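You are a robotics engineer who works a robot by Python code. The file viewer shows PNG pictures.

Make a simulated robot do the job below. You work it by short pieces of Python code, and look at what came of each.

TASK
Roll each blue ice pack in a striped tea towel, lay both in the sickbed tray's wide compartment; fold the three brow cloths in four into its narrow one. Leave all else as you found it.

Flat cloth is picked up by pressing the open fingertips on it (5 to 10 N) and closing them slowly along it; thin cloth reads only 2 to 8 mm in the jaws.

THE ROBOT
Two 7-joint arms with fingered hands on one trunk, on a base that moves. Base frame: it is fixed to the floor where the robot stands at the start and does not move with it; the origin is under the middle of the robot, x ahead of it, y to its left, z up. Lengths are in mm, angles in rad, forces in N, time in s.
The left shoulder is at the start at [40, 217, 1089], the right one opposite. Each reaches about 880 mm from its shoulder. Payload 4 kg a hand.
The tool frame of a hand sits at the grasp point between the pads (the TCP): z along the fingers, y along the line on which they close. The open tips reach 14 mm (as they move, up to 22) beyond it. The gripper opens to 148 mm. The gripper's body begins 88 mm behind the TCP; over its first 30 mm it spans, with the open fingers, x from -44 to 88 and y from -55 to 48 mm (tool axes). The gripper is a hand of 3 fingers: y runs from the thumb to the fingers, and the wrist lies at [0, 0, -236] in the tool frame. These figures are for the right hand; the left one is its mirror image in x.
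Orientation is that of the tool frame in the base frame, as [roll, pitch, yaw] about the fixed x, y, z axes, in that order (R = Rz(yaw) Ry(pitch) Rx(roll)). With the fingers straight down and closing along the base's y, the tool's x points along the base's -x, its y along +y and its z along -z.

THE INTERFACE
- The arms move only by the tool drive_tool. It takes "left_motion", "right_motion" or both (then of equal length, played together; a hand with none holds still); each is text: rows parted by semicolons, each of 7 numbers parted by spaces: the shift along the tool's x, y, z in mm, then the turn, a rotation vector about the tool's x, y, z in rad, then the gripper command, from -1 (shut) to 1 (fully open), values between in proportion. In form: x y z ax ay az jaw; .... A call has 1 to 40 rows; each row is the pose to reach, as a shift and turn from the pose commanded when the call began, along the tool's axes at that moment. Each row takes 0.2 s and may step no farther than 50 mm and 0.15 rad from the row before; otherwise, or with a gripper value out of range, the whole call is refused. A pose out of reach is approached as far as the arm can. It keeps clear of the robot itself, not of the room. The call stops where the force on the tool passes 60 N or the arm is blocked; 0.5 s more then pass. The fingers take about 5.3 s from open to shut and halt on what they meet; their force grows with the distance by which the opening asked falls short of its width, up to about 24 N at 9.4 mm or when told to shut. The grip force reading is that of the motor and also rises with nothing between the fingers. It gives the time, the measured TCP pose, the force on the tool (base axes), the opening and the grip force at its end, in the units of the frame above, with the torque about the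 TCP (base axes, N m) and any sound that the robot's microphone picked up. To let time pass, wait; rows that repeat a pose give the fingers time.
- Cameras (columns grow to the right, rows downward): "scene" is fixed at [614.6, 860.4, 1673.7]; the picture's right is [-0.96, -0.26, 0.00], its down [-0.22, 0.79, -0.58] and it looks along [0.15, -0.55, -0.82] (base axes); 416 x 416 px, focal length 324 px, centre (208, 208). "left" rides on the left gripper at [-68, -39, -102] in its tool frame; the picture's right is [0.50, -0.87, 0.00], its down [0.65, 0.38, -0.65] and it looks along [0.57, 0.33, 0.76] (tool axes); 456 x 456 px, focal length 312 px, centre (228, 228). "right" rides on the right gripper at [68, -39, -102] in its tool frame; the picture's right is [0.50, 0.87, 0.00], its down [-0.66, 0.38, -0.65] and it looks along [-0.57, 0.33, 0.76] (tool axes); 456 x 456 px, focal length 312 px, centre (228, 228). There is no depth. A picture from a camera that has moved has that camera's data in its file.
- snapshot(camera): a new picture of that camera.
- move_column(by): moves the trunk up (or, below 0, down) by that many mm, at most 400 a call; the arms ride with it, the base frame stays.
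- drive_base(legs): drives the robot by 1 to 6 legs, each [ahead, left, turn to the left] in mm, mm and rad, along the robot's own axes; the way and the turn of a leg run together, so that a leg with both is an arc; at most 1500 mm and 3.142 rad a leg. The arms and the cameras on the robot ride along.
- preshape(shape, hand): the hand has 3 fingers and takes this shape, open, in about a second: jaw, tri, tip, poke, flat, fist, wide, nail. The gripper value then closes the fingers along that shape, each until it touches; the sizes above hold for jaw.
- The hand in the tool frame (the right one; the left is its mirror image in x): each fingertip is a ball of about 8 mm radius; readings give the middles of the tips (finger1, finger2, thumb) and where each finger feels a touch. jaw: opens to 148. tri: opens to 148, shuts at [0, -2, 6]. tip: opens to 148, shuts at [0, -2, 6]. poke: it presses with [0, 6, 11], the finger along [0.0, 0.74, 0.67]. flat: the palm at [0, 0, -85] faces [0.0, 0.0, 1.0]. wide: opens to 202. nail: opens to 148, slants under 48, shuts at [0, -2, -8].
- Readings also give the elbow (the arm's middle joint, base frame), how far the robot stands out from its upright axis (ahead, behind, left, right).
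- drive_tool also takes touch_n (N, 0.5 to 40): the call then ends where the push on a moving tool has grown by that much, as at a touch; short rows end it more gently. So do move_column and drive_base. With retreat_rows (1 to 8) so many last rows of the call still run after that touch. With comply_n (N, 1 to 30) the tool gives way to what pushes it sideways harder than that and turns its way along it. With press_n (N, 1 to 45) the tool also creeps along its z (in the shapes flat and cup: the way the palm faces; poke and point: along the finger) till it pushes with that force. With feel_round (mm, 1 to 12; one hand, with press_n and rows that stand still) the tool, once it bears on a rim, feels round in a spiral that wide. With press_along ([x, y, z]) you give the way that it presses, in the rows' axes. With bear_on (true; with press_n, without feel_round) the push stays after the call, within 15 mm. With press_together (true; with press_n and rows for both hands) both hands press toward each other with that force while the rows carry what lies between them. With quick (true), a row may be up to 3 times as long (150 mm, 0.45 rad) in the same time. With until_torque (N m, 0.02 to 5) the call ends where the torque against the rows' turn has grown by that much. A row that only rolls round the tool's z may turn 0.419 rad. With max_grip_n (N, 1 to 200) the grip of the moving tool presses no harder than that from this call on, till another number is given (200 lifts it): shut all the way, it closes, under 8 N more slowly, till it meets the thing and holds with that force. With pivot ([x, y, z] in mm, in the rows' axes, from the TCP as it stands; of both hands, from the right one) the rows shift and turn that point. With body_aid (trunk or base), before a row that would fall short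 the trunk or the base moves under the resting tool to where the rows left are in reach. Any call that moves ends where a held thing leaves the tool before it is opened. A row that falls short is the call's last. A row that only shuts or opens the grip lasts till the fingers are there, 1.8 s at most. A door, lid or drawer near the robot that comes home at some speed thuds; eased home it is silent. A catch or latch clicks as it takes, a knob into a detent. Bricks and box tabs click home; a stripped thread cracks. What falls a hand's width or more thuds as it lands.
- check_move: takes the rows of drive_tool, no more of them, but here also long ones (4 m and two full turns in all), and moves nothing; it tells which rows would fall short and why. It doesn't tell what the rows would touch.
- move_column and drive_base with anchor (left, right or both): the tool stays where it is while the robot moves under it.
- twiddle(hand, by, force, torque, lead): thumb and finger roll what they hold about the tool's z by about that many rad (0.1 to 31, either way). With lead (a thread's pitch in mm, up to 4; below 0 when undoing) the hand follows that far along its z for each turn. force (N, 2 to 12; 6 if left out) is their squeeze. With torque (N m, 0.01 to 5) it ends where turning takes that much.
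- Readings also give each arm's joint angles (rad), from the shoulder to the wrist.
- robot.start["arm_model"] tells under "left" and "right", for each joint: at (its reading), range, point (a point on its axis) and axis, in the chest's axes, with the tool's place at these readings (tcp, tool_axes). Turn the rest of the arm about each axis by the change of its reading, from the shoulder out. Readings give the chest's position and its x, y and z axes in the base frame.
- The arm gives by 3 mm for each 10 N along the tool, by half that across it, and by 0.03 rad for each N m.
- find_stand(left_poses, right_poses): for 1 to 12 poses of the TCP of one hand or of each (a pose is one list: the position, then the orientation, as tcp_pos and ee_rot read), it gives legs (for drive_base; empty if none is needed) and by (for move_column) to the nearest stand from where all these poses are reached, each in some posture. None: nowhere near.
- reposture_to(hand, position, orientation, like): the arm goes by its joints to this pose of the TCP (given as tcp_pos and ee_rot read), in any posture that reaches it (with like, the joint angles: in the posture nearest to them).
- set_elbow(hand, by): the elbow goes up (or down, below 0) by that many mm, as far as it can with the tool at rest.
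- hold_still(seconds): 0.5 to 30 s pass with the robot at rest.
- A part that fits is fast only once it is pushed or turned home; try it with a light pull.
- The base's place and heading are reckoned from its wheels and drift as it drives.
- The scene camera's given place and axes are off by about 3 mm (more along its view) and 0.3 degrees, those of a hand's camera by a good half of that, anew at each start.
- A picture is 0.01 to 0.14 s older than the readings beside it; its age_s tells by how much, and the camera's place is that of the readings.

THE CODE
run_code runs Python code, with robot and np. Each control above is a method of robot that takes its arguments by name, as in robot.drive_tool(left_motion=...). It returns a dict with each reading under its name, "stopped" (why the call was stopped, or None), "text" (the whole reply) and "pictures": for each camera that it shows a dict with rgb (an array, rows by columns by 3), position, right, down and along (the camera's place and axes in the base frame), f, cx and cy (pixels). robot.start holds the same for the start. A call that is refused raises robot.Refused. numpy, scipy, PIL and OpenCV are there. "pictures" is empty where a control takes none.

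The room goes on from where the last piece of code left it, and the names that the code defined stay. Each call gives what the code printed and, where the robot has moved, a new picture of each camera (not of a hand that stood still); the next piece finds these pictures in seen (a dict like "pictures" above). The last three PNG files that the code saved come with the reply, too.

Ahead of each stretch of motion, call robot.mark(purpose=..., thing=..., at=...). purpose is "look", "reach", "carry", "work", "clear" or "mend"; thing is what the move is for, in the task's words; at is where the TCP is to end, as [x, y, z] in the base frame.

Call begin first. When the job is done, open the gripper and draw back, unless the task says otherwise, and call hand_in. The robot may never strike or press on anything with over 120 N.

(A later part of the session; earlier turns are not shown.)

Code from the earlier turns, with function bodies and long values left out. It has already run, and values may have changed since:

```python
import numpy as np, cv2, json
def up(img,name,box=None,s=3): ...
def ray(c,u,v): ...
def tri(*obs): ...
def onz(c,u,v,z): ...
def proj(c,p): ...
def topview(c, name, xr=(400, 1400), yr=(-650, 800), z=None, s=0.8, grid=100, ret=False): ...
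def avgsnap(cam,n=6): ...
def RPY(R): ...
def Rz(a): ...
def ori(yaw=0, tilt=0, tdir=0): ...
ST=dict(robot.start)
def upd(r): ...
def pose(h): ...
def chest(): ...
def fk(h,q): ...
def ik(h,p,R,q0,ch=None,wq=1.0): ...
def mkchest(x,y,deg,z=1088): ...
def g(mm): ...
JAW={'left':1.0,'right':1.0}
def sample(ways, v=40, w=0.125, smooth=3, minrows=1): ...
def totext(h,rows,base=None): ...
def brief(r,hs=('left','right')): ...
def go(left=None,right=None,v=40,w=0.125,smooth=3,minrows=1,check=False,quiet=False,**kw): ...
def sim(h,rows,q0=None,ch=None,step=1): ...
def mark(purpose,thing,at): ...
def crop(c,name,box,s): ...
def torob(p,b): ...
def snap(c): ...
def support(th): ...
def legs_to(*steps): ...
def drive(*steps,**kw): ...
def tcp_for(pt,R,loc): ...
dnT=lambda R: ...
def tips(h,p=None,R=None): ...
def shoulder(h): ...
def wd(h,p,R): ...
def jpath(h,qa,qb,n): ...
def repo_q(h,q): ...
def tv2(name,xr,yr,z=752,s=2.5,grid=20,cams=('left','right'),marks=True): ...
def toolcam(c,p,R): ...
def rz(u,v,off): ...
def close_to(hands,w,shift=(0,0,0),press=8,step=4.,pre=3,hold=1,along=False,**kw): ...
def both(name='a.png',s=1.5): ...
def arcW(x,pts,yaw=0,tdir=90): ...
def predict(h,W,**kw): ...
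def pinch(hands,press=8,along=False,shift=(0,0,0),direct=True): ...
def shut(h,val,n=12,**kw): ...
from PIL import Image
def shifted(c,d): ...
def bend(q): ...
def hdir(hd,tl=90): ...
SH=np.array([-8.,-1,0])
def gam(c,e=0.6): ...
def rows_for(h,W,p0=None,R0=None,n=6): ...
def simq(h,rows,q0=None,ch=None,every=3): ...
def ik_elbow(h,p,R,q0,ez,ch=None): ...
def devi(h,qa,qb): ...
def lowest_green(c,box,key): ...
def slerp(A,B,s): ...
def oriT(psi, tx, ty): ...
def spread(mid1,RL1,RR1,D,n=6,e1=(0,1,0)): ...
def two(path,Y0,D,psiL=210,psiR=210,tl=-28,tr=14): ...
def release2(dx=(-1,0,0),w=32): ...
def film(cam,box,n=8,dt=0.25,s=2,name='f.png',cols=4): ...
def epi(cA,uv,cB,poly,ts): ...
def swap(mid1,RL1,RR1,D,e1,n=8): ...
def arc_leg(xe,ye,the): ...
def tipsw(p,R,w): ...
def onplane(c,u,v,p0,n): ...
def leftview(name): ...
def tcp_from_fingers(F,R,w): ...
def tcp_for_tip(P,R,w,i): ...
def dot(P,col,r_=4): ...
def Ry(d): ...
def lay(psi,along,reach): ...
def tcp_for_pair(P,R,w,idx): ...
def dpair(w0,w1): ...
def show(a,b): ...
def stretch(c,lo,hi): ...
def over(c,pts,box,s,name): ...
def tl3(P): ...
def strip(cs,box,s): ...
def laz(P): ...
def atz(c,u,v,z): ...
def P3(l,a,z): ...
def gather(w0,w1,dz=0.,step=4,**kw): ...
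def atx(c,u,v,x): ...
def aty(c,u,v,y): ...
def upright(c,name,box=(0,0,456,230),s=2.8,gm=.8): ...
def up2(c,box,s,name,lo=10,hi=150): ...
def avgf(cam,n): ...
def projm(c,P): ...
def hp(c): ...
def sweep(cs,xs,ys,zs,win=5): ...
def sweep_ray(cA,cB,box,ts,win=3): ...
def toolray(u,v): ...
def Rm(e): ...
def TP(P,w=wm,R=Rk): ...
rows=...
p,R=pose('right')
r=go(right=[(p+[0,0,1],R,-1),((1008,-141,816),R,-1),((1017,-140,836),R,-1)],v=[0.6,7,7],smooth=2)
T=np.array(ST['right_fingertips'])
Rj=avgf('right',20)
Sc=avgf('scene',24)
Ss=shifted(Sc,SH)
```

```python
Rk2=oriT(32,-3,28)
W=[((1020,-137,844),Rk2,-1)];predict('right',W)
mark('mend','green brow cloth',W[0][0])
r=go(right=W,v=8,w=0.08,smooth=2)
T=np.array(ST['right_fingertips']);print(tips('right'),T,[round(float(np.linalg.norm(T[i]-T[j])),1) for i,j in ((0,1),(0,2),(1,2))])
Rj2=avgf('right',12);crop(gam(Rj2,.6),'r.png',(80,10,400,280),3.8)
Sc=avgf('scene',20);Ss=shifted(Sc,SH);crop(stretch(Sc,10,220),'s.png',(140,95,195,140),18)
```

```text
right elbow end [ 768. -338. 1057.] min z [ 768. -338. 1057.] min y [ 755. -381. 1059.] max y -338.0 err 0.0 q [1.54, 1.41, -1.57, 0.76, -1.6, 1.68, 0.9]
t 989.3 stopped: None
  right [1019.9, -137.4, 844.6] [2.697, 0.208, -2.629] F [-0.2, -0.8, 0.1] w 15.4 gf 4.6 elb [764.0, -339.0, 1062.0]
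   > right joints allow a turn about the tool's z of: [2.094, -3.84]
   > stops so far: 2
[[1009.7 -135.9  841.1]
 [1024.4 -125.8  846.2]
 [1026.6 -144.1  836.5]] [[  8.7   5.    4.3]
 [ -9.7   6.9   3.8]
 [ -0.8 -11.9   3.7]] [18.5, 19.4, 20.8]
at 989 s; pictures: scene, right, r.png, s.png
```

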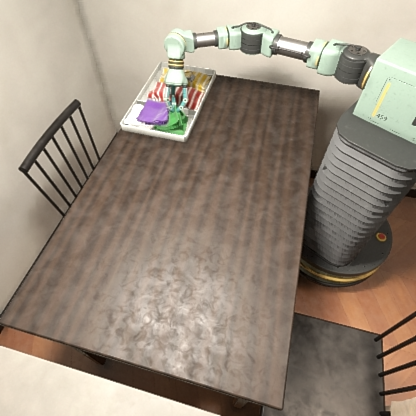

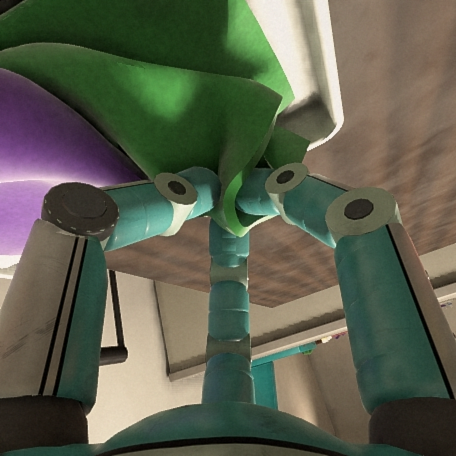

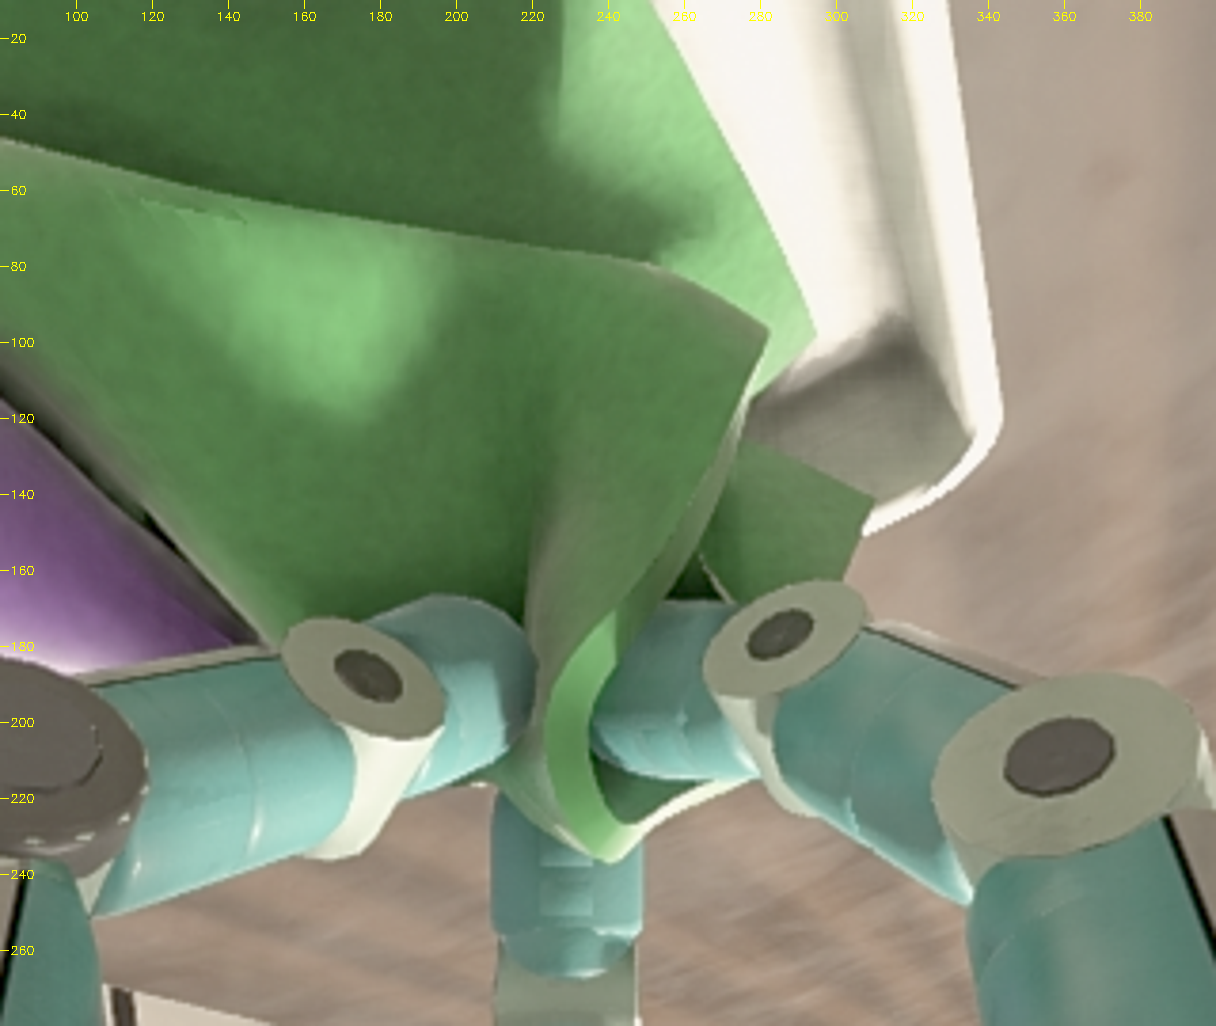

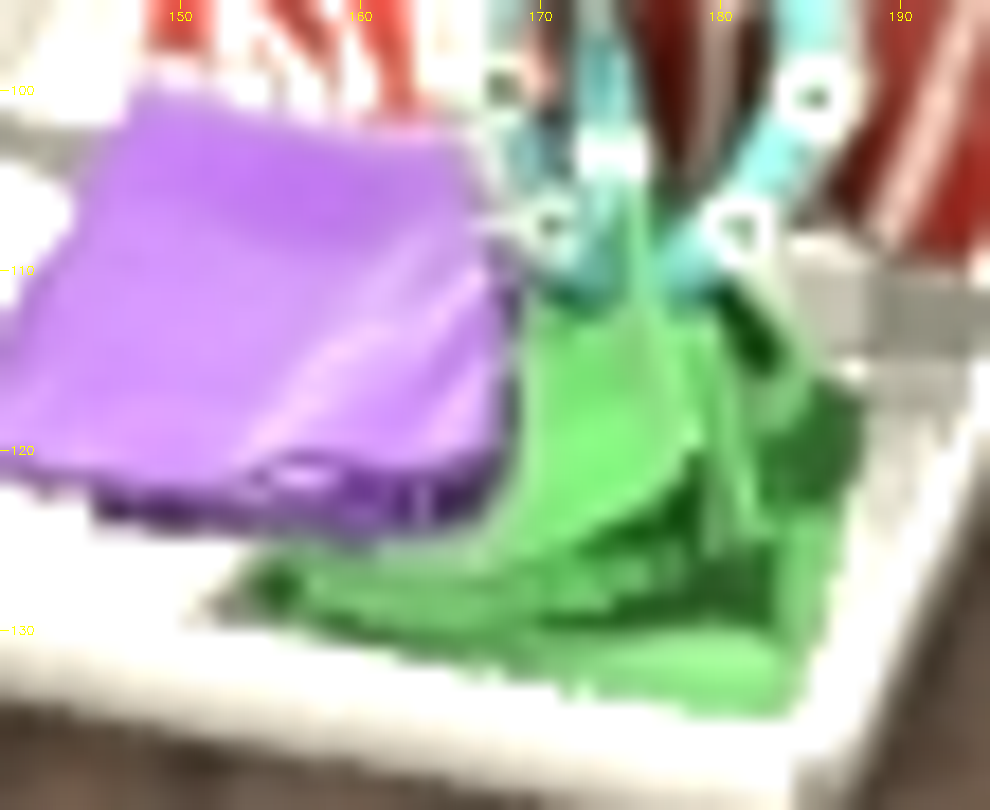

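```python
print(pose('right'))
```

```text
(array([1019.9, -137.4,  844.6]), array([[-0.852692  , -0.52016104, -0.04846486],
       [-0.47986736,  0.74319786,  0.46624484],
       [-0.20650342,  0.42081995, -0.88332718]]))
at 989 s; pictures: none, as the robot has not moved
```

```python
cS=avgsnap('scene',6); cR=avgsnap('right',4)
up2(cS,(120,80,240,190),8,'s.png')
Image.fromarray(gam(cR)['rgb'] if isinstance(gam(cR),dict) else gam(cR)).resize((912,912),Image.BICUBIC).save('r.png')
P,R=pose('right'); print(tipsw(P,R,ST['right_width']), ST['right_width'], ST['right_gripper_force'], JAW)
print(cR['position'],cR['right'],cR['down'],cR['along'])
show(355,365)
```

```text
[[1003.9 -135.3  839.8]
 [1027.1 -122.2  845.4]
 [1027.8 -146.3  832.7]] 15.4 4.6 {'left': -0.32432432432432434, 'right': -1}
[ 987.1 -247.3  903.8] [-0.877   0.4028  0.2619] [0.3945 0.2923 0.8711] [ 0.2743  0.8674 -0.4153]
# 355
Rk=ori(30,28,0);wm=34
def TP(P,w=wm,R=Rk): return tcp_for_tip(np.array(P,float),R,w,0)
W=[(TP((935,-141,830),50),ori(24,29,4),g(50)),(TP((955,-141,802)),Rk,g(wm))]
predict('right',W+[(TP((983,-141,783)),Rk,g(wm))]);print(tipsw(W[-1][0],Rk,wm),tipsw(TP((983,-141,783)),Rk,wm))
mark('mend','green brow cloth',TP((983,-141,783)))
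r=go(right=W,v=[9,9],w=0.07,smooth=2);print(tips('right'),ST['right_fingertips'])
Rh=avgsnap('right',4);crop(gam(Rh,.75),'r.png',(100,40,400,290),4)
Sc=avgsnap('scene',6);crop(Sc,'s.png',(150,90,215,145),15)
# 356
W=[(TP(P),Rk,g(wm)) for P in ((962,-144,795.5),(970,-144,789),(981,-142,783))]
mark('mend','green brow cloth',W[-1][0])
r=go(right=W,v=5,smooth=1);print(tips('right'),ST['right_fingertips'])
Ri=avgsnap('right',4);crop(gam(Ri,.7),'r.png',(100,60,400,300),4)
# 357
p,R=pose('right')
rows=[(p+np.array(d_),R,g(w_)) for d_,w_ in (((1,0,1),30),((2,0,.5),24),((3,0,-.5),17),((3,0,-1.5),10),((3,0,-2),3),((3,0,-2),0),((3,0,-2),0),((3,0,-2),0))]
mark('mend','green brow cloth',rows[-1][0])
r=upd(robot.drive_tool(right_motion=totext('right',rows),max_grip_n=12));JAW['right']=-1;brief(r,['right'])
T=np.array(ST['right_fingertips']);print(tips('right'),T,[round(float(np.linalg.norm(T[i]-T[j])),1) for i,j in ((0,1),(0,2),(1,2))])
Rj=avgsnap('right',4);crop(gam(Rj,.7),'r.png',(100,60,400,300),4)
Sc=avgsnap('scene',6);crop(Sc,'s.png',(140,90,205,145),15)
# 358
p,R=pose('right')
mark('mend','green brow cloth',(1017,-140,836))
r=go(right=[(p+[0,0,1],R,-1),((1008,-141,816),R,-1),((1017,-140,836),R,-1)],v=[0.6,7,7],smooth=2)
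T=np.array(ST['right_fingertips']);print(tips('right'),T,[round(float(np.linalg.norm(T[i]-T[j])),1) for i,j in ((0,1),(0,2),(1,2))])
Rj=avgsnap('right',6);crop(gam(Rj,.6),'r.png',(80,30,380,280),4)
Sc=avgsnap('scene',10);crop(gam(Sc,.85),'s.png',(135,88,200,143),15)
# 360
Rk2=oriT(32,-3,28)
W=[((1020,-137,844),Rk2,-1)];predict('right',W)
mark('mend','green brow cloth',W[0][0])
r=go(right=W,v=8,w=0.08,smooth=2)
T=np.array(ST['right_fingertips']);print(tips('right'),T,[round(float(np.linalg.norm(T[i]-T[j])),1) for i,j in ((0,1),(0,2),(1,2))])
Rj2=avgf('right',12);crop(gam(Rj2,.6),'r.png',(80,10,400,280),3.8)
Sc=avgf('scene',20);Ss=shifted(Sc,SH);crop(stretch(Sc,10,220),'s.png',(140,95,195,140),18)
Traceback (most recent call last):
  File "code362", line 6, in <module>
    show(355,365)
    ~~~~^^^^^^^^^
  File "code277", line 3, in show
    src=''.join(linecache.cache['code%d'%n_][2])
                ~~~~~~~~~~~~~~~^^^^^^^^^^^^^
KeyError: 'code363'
at 989 s; pictures: s.png, r.png
```

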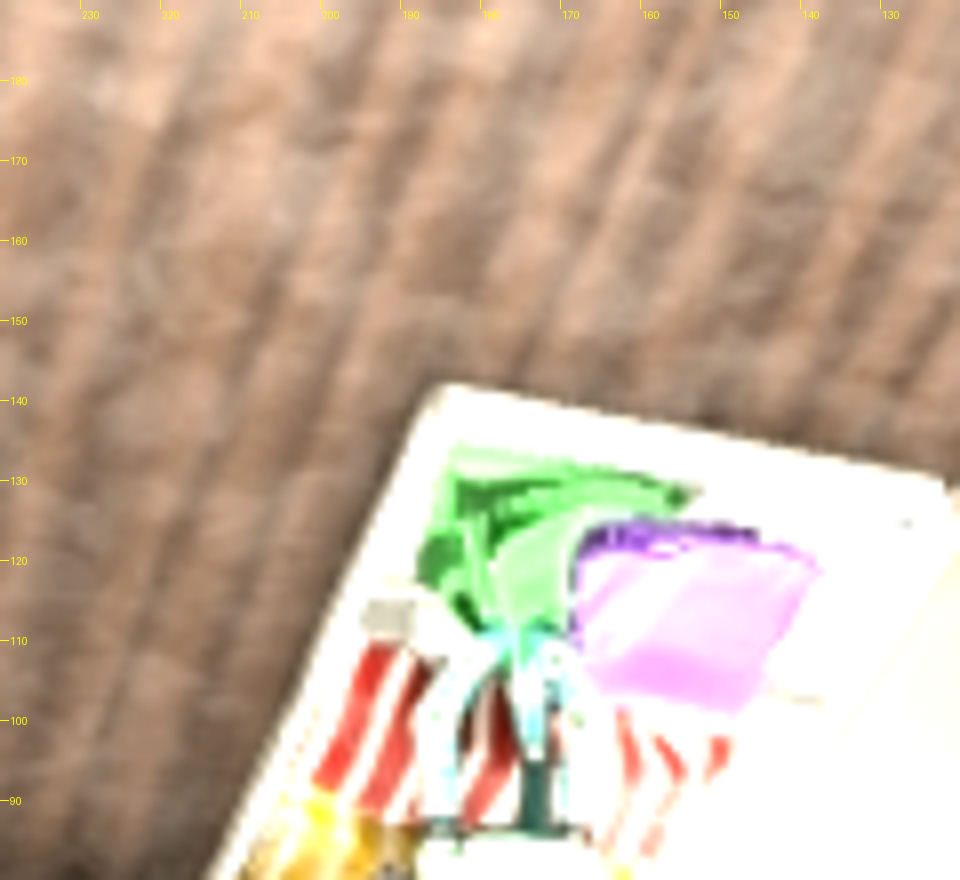

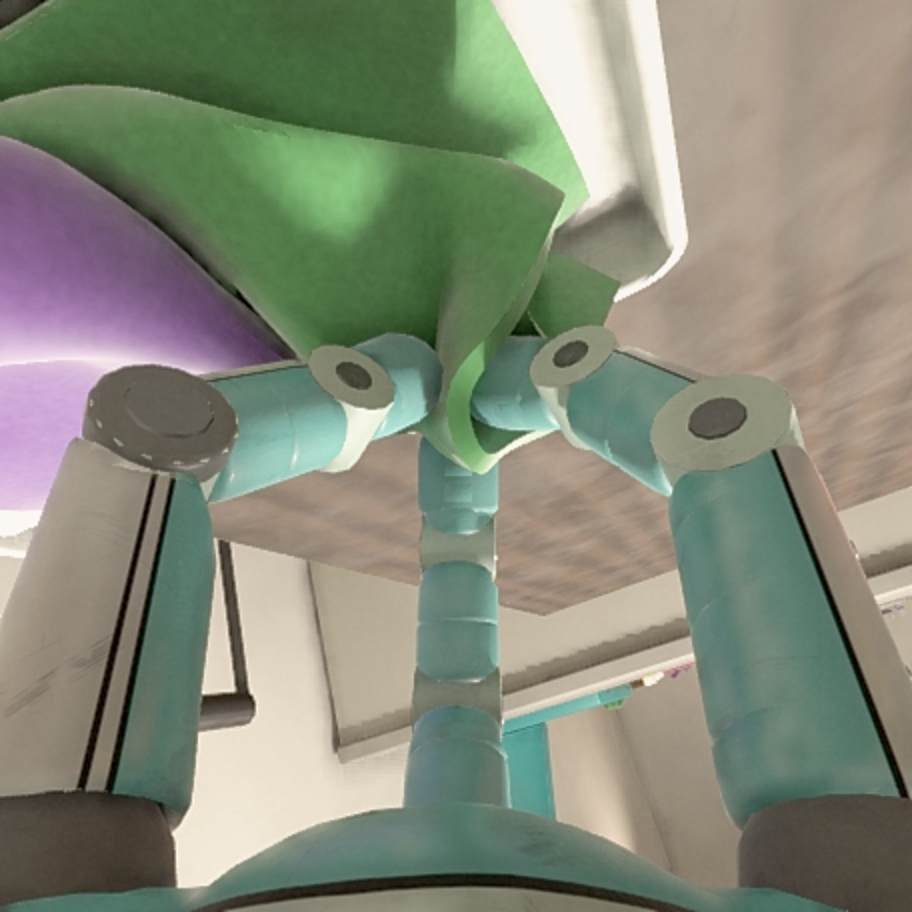

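```python
W=[((1008,-136,830),oriT(34,-3,28),-1),((998,-136,812),oriT(36,-3,28),-1)]
predict('right',W+[((993,-136,797),oriT(36,-3,26),-1)])
mark('mend','green brow cloth',W[-1][0])
r=go(right=W,v=7,w=0.08,smooth=2)
print(tips('right'))
Rj2=avgf('right',8);crop(gam(Rj2,.6),'r.png',(60,0,420,280),3.2)
Sc=avgf('scene',12);Ss=shifted(Sc,SH);crop(stretch(Sc,10,220),'s.png',(135,90,200,145),15)
```

```text
right elbow end [ 760. -366. 1053.] min z [ 760. -366. 1053.] min y [ 760. -366. 1053.] max y -346.0 err 0.0 q [1.41, 1.49, -1.6, 0.99, -1.46, 1.44, 1.0]
t 991.0 stopped: None
  right [998.0, -136.0, 812.0] [2.7, 0.234, -2.567] F [0.5, -0.9, 1.0] w 15.4 gf 5.1 elb [757.0, -365.0, 1056.0]
   > right joints allow a turn about the tool's z of: [1.92, -3.84]
   > stops so far: 2
[[ 987.8 -135.   808.3]
 [1002.6 -125.4  813.5]
 [1005.3 -142.2  804. ]]
at 991 s; pictures: scene, right, r.png, s.png
```

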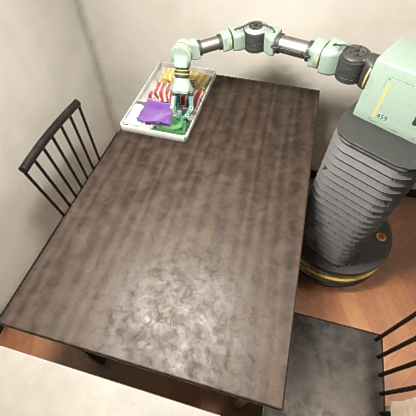

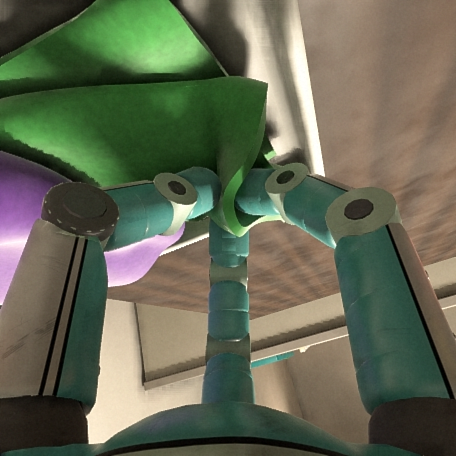

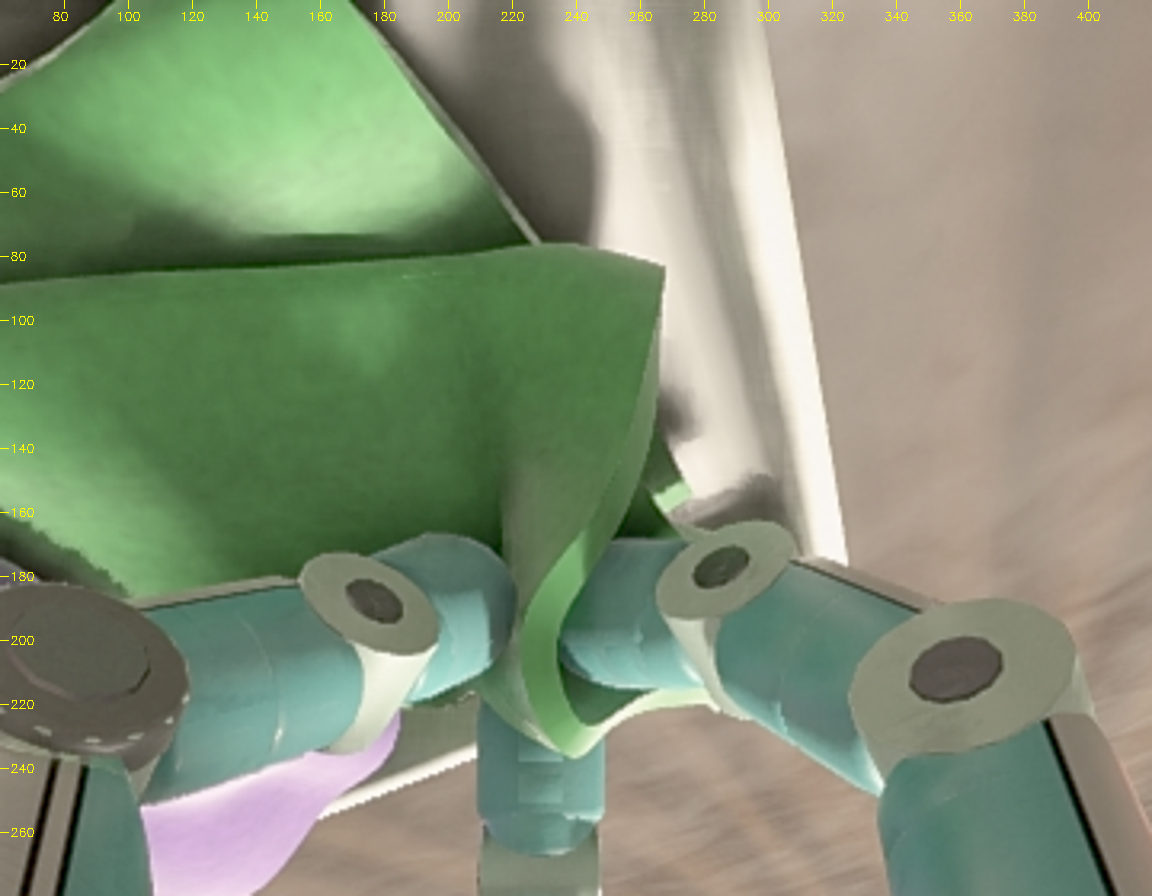

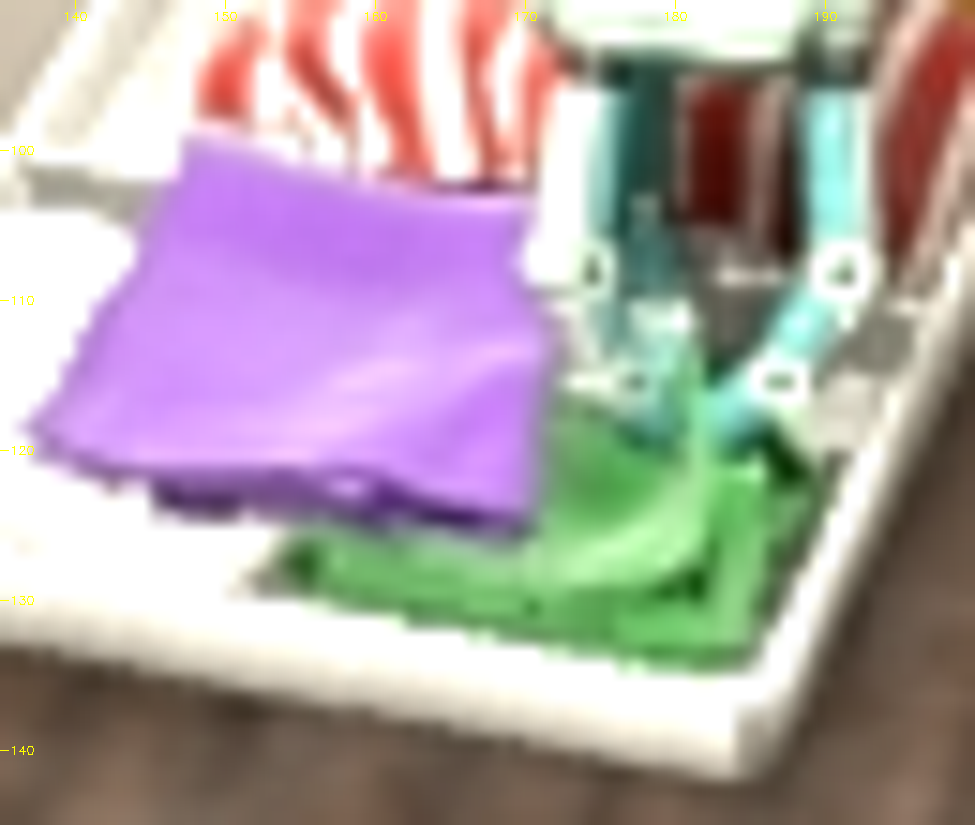

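```python
Rq=oriT(36,-3,27)
mark('mend','green brow cloth',(994,-136,802))
r=go(right=[((994,-136,803),Rq,-1),((994,-136,802),Rq,g(14)),((994,-136,803),Rq,g(26)),((994,-136,807),Rq,g(34))],v=[5,0.5,0.5,2],w=0.08,smooth=1)
print(tips('right'))
Rj2=avgf('right',6);crop(gam(Rj2,.6),'r.png',(60,0,420,280),3.2)
Sc=avgf('scene',12);Ss=shifted(Sc,SH);crop(stretch(Sc,10,220),'s.png',(135,90,200,145),15)
```

```text
t 993.8 stopped: None
  right [994.0, -135.9, 806.7] [2.724, 0.225, -2.56] F [0.4, -0.5, 0.7] w 33.2 gf 0.0 elb [756.0, -368.0, 1056.0]
   > right joints allow a turn about the tool's z of: [1.92, -3.84]
   > stops so far: 2
[[ 969.5 -135.6  801.7]
 [1004.6 -113.   810.9]
 [1008.4 -151.   791.7]]
at 994 s; pictures: scene, right, r.png, s.png
```

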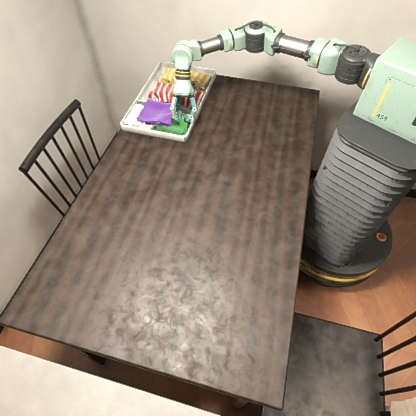

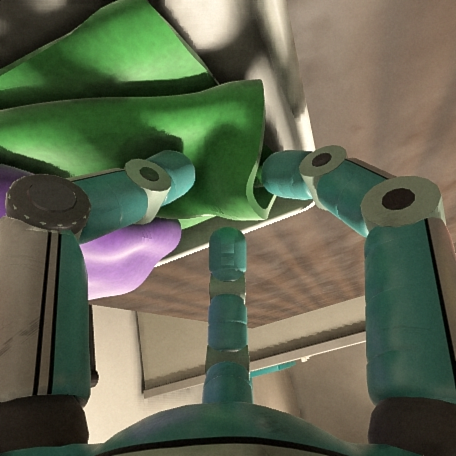

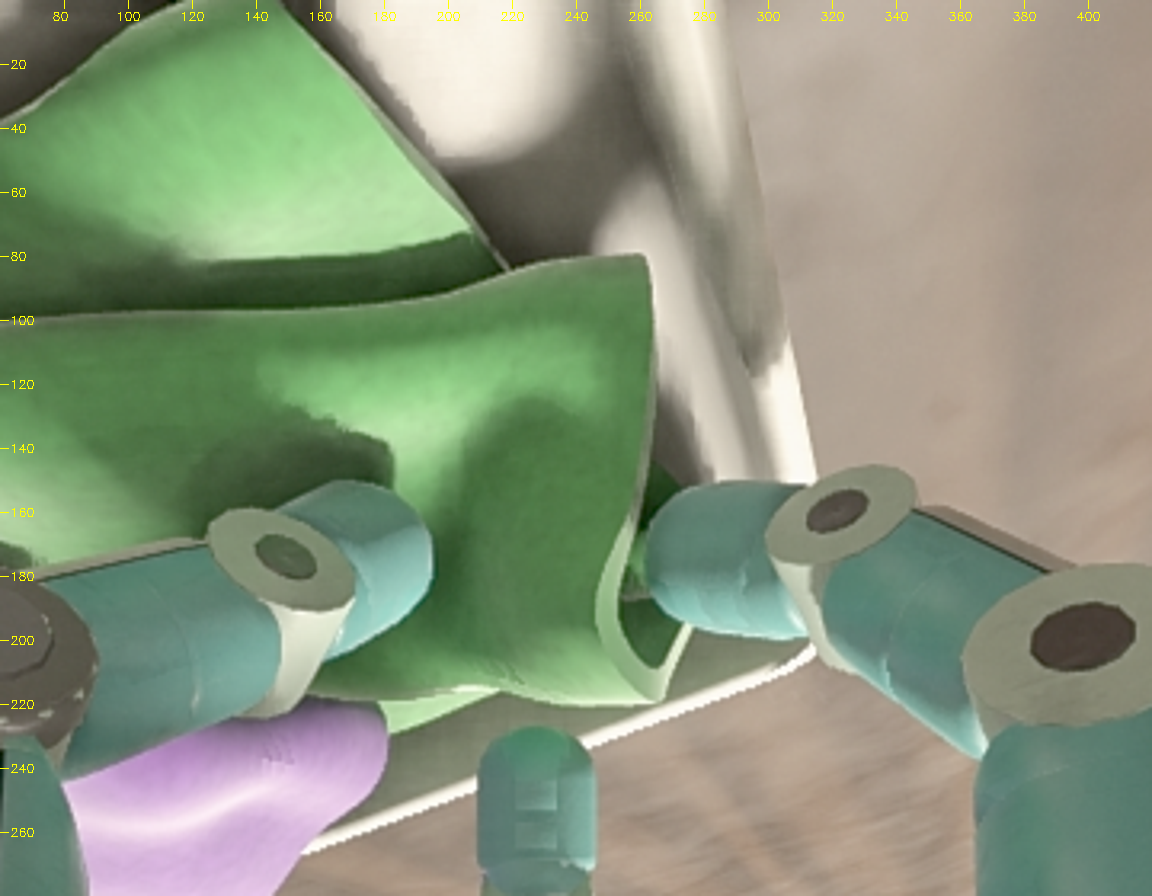

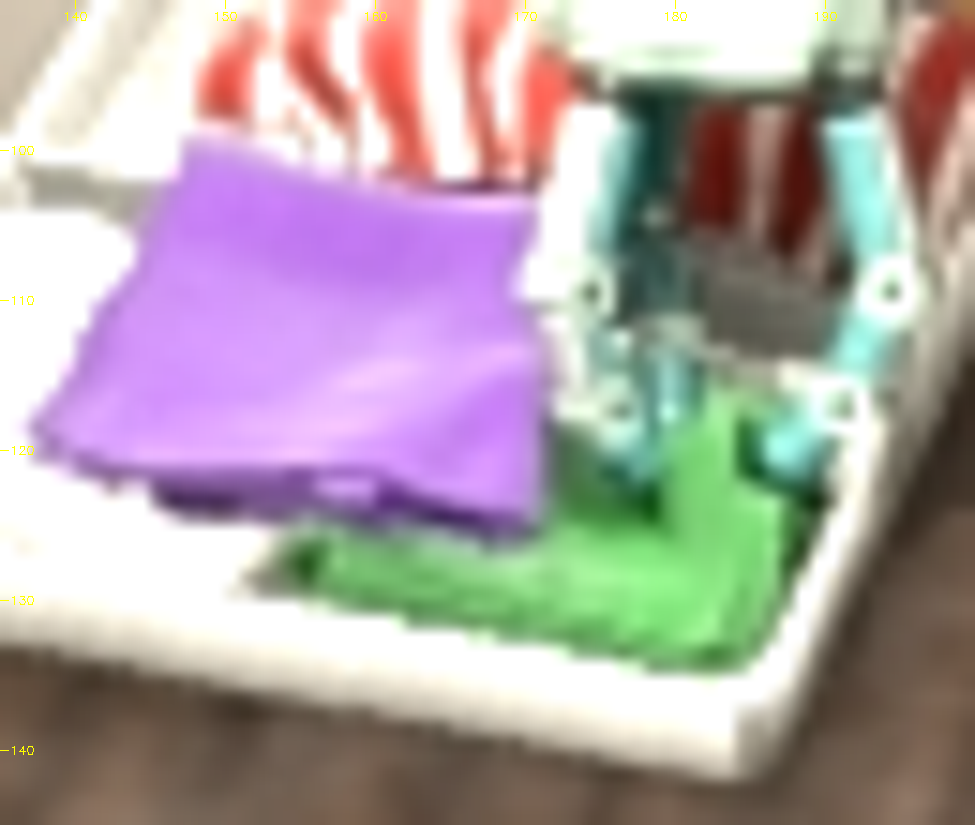

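```python
W=[((990,-138,828),oriT(34,2,24),g(38)),((945,-160,885),ori(5,36,18),g(50))]
predict('right',W)
mark('clear','green brow cloth',W[-1][0])
r=go(right=W,v=[10,18],w=0.1,smooth=2)
Ra=avgf('right',8);crop(gam(Ra,.7),'r.png',(0,0,456,300),2.5)
Sc=avgf('scene',16);Ss=shifted(Sc,SH);crop(stretch(Sc,10,220),'s.png',(120,85,200,145),13)
```

```text
right elbow end [ 712. -463. 1073.] min z [ 757. -376. 1056.] min y [ 712. -463. 1072.] max y -376.0 err 0.0 q [1.46, 1.79, -1.44, 2.0, -2.52, 1.48, 2.45]
t 996.6 stopped: None
  right [944.7, -159.1, 885.5] [2.972, 0.616, -3.112] F [0.0, -1.8, -1.2] w 49.5 gf 0.0 elb [707.0, -465.0, 1074.0]
   > right joints allow a turn about the tool's z of: [0.524, -6.283]
   > stops so far: 2
at 997 s; pictures: scene, right, r.png, s.png
```

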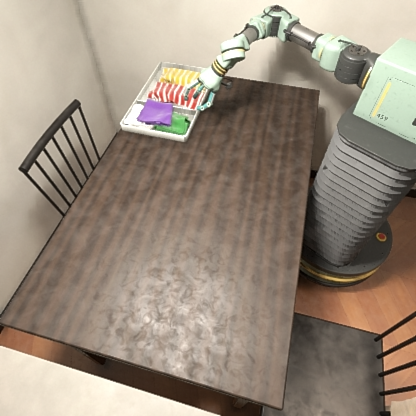

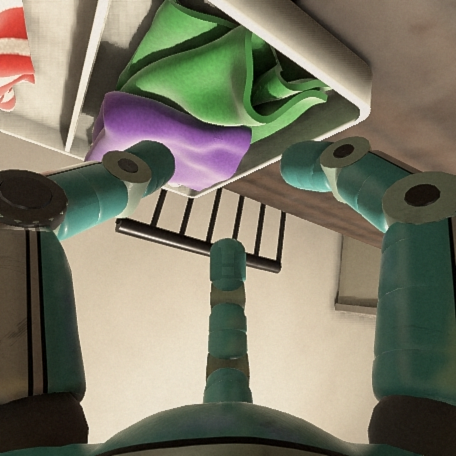

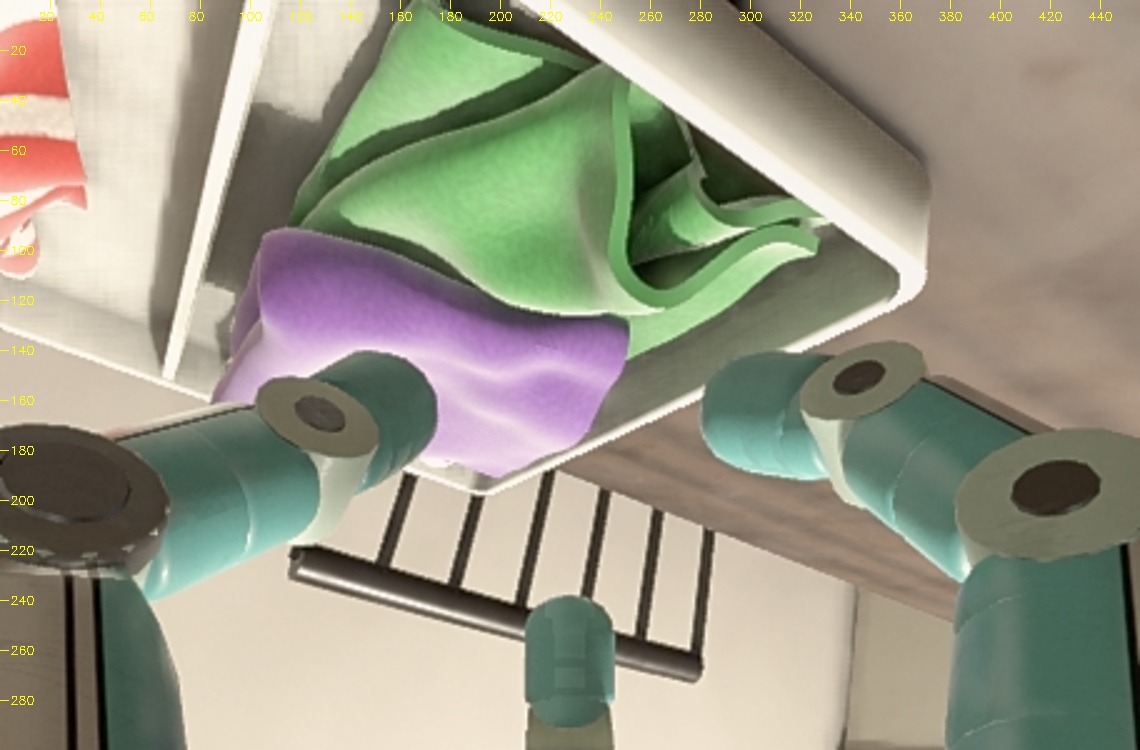

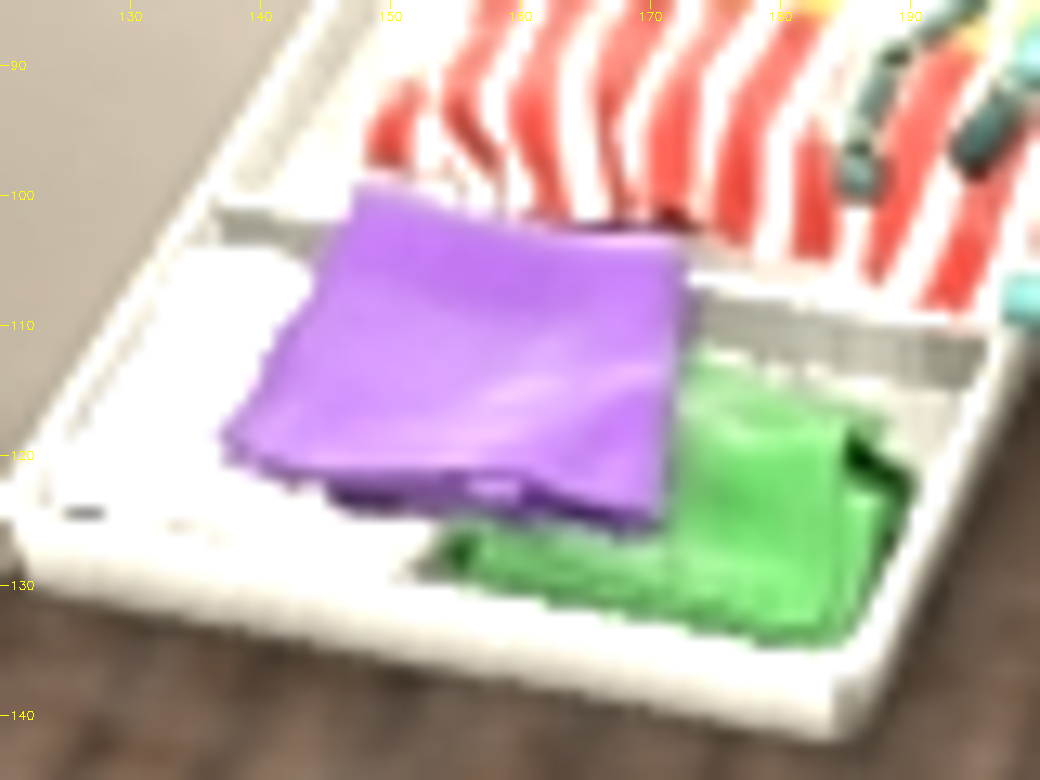

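```python
up2(Ra,(90,0,380,190),4,'r.png',5,200)
print(Ra['position'],Ra['right'],Ra['down'],Ra['along'])
pts={'ridge top':(262,122),'L4 corner +y':(326,98),'L3 corner':(326,86),'top -y corner':(246,26),'L3 pleat':(282,66),'bot -y corner':(170,0),'rear -y':(120,88)}
for k,(u,v) in pts.items():
    print(k,[onz(Ra,u,v,z).round(0).tolist() for z in (760,770,780,790,800,810)])
for k,(u,v) in {'a':(185,118),'b':(190,122),'c':(184.5,133),'d':(187,117),'e':(174,112)}.items():
    print(k,[onz(Ss,u,v,z).round(0).tolist() for z in (760,770,780,790,800,810)])
```

```text
[ 836.2 -218.8  922.6] [-0.5188  0.8377 -0.1704] [0.118  0.2676 0.9563] [ 0.8467  0.4761 -0.2377]
ridge top [[1046.0, -86.0, 760.0], [1033.0, -94.0, 770.0], [1020.0, -102.0, 780.0], [1007.0, -110.0, 790.0], [994.0, -118.0, 800.0], [981.0, -127.0, 810.0]]
L4 corner +y [[986.0, -71.0, 760.0], [976.0, -80.0, 770.0], [967.0, -89.0, 780.0], [958.0, -98.0, 790.0], [949.0, -107.0, 800.0], [940.0, -116.0, 810.0]]
L3 corner [[977.0, -81.0, 760.0], [968.0, -89.0, 770.0], [960.0, -98.0, 780.0], [951.0, -106.0, 790.0], [942.0, -115.0, 800.0], [934.0, -123.0, 810.0]]
top -y corner [[975.0, -153.0, 760.0], [966.0, -157.0, 770.0], [958.0, -161.0, 780.0], [949.0, -165.0, 790.0], [941.0, -169.0, 800.0], [932.0, -173.0, 810.0]]
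L3 pleat [[984.0, -116.0, 760.0], [975.0, -123.0, 770.0], [966.0, -129.0, 780.0], [957.0, -135.0, 790.0], [948.0, -141.0, 800.0], [939.0, -148.0, 810.0]]
bot -y corner [[990.0, -196.0, 760.0], [981.0, -198.0, 770.0], [971.0, -199.0, 780.0], [962.0, -201.0, 790.0], [952.0, -202.0, 800.0], [943.0, -203.0, 810.0]]
rear -y [[1096.0, -201.0, 760.0], [1080.0, -202.0, 770.0], [1064.0, -203.0, 780.0], [1048.0, -205.0, 790.0], [1032.0, -206.0, 800.0], [1016.0, -207.0, 810.0]]
a [[997.0, -189.0, 760.0], [992.0, -178.0, 770.0], [988.0, -166.0, 780.0], [984.0, -155.0, 790.0], [979.0, -143.0, 800.0], [975.0, -132.0, 810.0]]
b [[968.0, -170.0, 760.0], [964.0, -159.0, 770.0], [960.0, -148.0, 780.0], [956.0, -136.0, 790.0], [952.0, -125.0, 800.0], [948.0, -114.0, 810.0]]
c [[970.0, -99.0, 760.0], [966.0, -89.0, 770.0], [962.0, -78.0, 780.0], [958.0, -68.0, 790.0], [954.0, -57.0, 800.0], [950.0, -47.0, 810.0]]
d [[990.0, -198.0, 760.0], [986.0, -186.0, 770.0], [982.0, -175.0, 780.0], [978.0, -163.0, 790.0], [973.0, -151.0, 800.0], [969.0, -140.0, 810.0]]
e [[1055.0, -214.0, 760.0], [1050.0, -203.0, 770.0], [1045.0, -191.0, 780.0], [1040.0, -179.0, 790.0], [1035.0, -167.0, 800.0], [1030.0, -156.0, 810.0]]
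at 997 s; pictures: r.png
```

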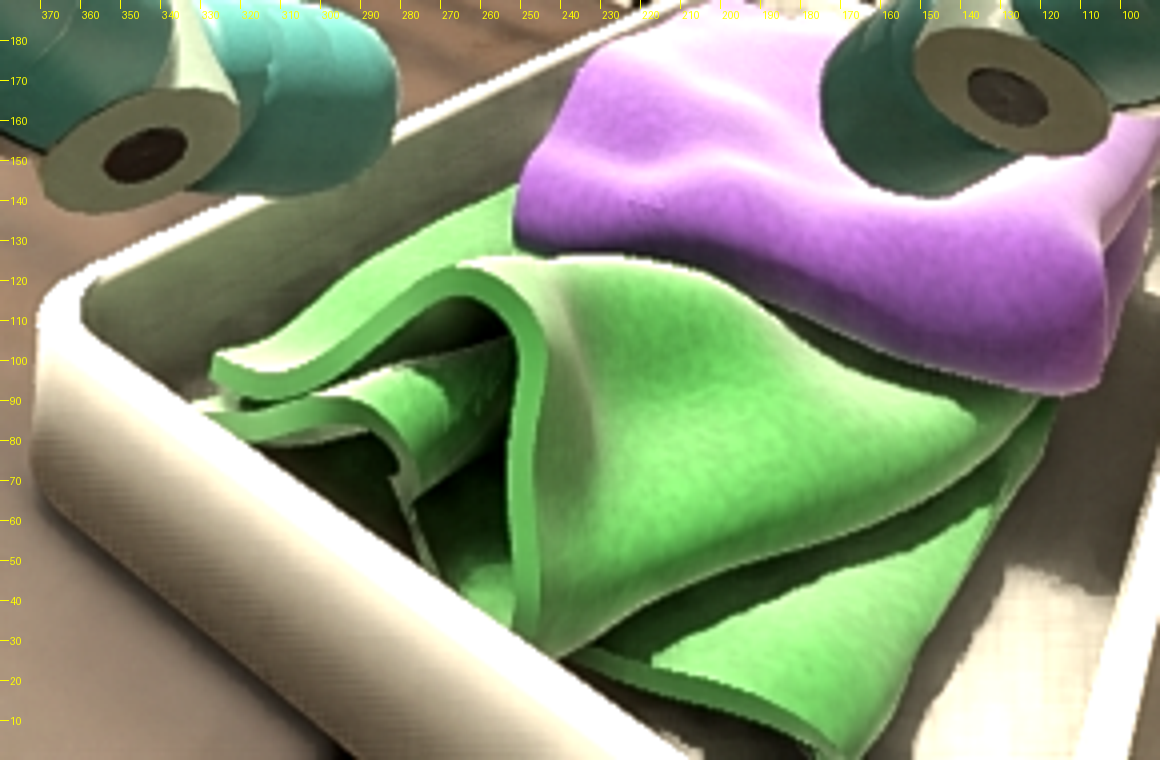

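```python
cam=np.array([68,-39,-102.]);rt=np.array([.5,.866,0]);dn=np.array([-.66,.38,-.65]);al=np.array([-.57,.33,.76])
def knk(u,v,off):
    d=al+rt*(u-228)/312+dn*(v-228)/312
    er=np.array([np.cos(np.pi/6),np.sin(np.pi/6),0]);n=np.array([np.sin(np.pi/6),-np.cos(np.pi/6),0])
    t=(off-cam@n)/(d@n);q=cam+t*d;return round(q@er,1),round(q[2],1)
for w_,a,b in ((15.4,(285,177),(359,209)),(33.2,(321,159),(398,199)),(49.5,(343,151),(421,195))):
    print(w_,'tip r',w_/2+8,'distal joint',knk(*a,9),'mid joint',knk(*b,11))
# front edge of the top layer: Ra pixel track against the scene view
for (u,v) in ((262,122),(250,105),(247,85),(249,60),(248,40)):
    print((u,v),[(onz(Ra,u,v,z).round(0).tolist(),np.round(proj(Ss,onz(Ra,u,v,z)),1).tolist()) for z in (775,785,795,805,812)])
crop(stretch(Sc,10,200),'s.png',(165,105,197,140),28)
```

```text
15.4 tip r 15.7 distal joint (np.float64(27.9), np.float64(-10.2)) mid joint (np.float64(43.9), np.float64(-40.7))
33.2 tip r 24.6 distal joint (np.float64(40.8), np.float64(-9.5)) mid joint (np.float64(52.4), np.float64(-42.4))
49.5 tip r 32.75 distal joint (np.float64(47.8), np.float64(-10.7)) mid joint (np.float64(56.7), np.float64(-43.9))
(262, 122) [([1027.0, -98.0, 775.0], [171.1, 127.9]), ([1014.0, -106.0, 785.0], [174.5, 125.3]), ([1001.0, -114.0, 795.0], [177.9, 122.6]), ([988.0, -122.0, 805.0], [181.4, 119.9]), ([979.0, -128.0, 812.0], [183.8, 118.0])]
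(250, 105) [([1016.0, -118.0, 775.0], [175.1, 125.3]), ([1004.0, -125.0, 785.0], [178.2, 122.8]), ([992.0, -131.0, 795.0], [181.4, 120.3]), ([979.0, -138.0, 805.0], [184.6, 117.8]), ([971.0, -143.0, 812.0], [186.8, 116.1])]
(247, 85) [([1000.0, -132.0, 775.0], [179.9, 123.7]), ([989.0, -138.0, 785.0], [182.7, 121.4]), ([978.0, -144.0, 795.0], [185.5, 119.0]), ([966.0, -150.0, 805.0], [188.4, 116.6]), ([959.0, -154.0, 812.0], [190.4, 114.9])]
(249, 60) [([981.0, -144.0, 775.0], [185.1, 122.7]), ([971.0, -149.0, 785.0], [187.6, 120.4]), ([961.0, -154.0, 795.0], [190.1, 118.1]), ([951.0, -159.0, 805.0], [192.6, 115.8]), ([944.0, -163.0, 812.0], [194.4, 114.1])]
(248, 40) [([969.0, -153.0, 775.0], [188.4, 121.8]), ([960.0, -157.0, 785.0], [190.7, 119.6]), ([951.0, -162.0, 795.0], [193.0, 117.3]), ([942.0, -166.0, 805.0], [195.3, 115.1]), ([936.0, -169.0, 812.0], [197.0, 113.5])]
at 997 s; pictures: s.png
```

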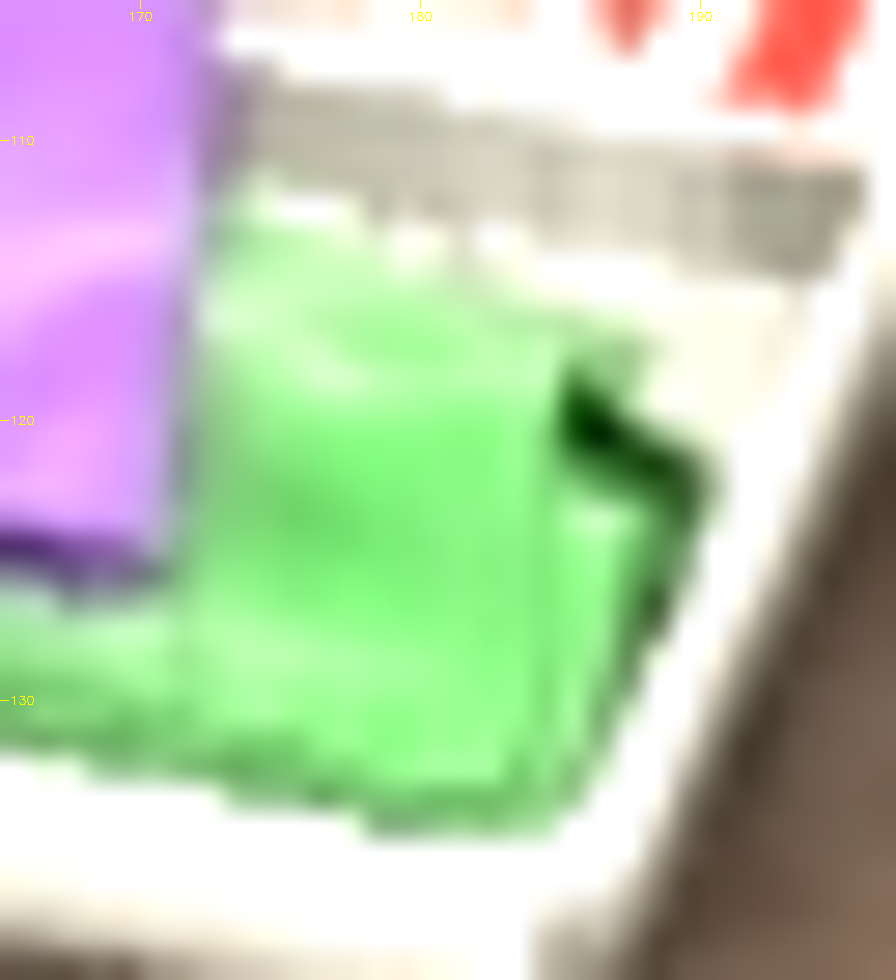

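```python
Rk=ori(30,30,0);wm=100
W=[(TP((945,-134,826),85,ori(24,31,4)),ori(24,31,4),g(85)),(TP((962,-131,801),wm,Rk),Rk,g(wm))]
predict('right',W+[(TP((986,-130,784),wm,Rk),Rk,g(wm)),(TP((986,-185,784),wm,Rk),Rk,g(wm))])
for P in ((962,-131,801),(986,-130,784),(986,-185,784)): print(tipsw(TP(P,wm,Rk),Rk,wm).tolist())
mark('mend','green brow cloth',TP((986,-130,784),wm,Rk))
r=go(right=W,v=[10,7],w=0.07,smooth=2);print(tips('right'),ST['right_fingertips'])
Rb=avgf('right',6);crop(gam(Rb,.7),'r.png',(156,0,456,260),4)
Sc=avgf('scene',10);crop(stretch(Sc,10,220),'s.png',(150,90,215,145),15)
```

```text
right elbow end [ 745. -403. 1062.] min z [ 755. -379. 1057.] min y [ 714. -459. 1072.] max y -375.0 err 0.0 q [1.36, 1.6, -1.5, 1.52, -2.44, 1.39, 1.8]
[[962.0, -131.0, 801.0], [1037.3, -80.8, 844.5], [1037.3, -181.2, 844.5]]
[[986.0, -130.0, 784.0], [1061.3, -79.8, 827.5], [1061.3, -180.2, 827.5]]
[[986.0, -185.0, 784.0], [1061.3, -134.8, 827.5], [1061.3, -235.2, 827.5]]
t 999.5 stopped: None
  right [1008.6, -132.1, 834.6] [-2.859, 0.443, -2.555] F [-0.6, -0.8, -0.3] w 98.6 gf 0.1 elb [753.0, -377.0, 1060.0]
   > right joints allow a turn about the tool's z of: [1.047, -4.712]
   > stops so far: 2
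[[ 961.7 -132.5  800.6]
 [1036.4  -82.   843.3]
 [1036.5 -182.2  843.7]] [[50.0, 28.5, 6.2], [-49.7, 29.2, 6.1], [0.2, -57.7, 6.2]]
at 1000 s; pictures: scene, right, r.png, s.png
```

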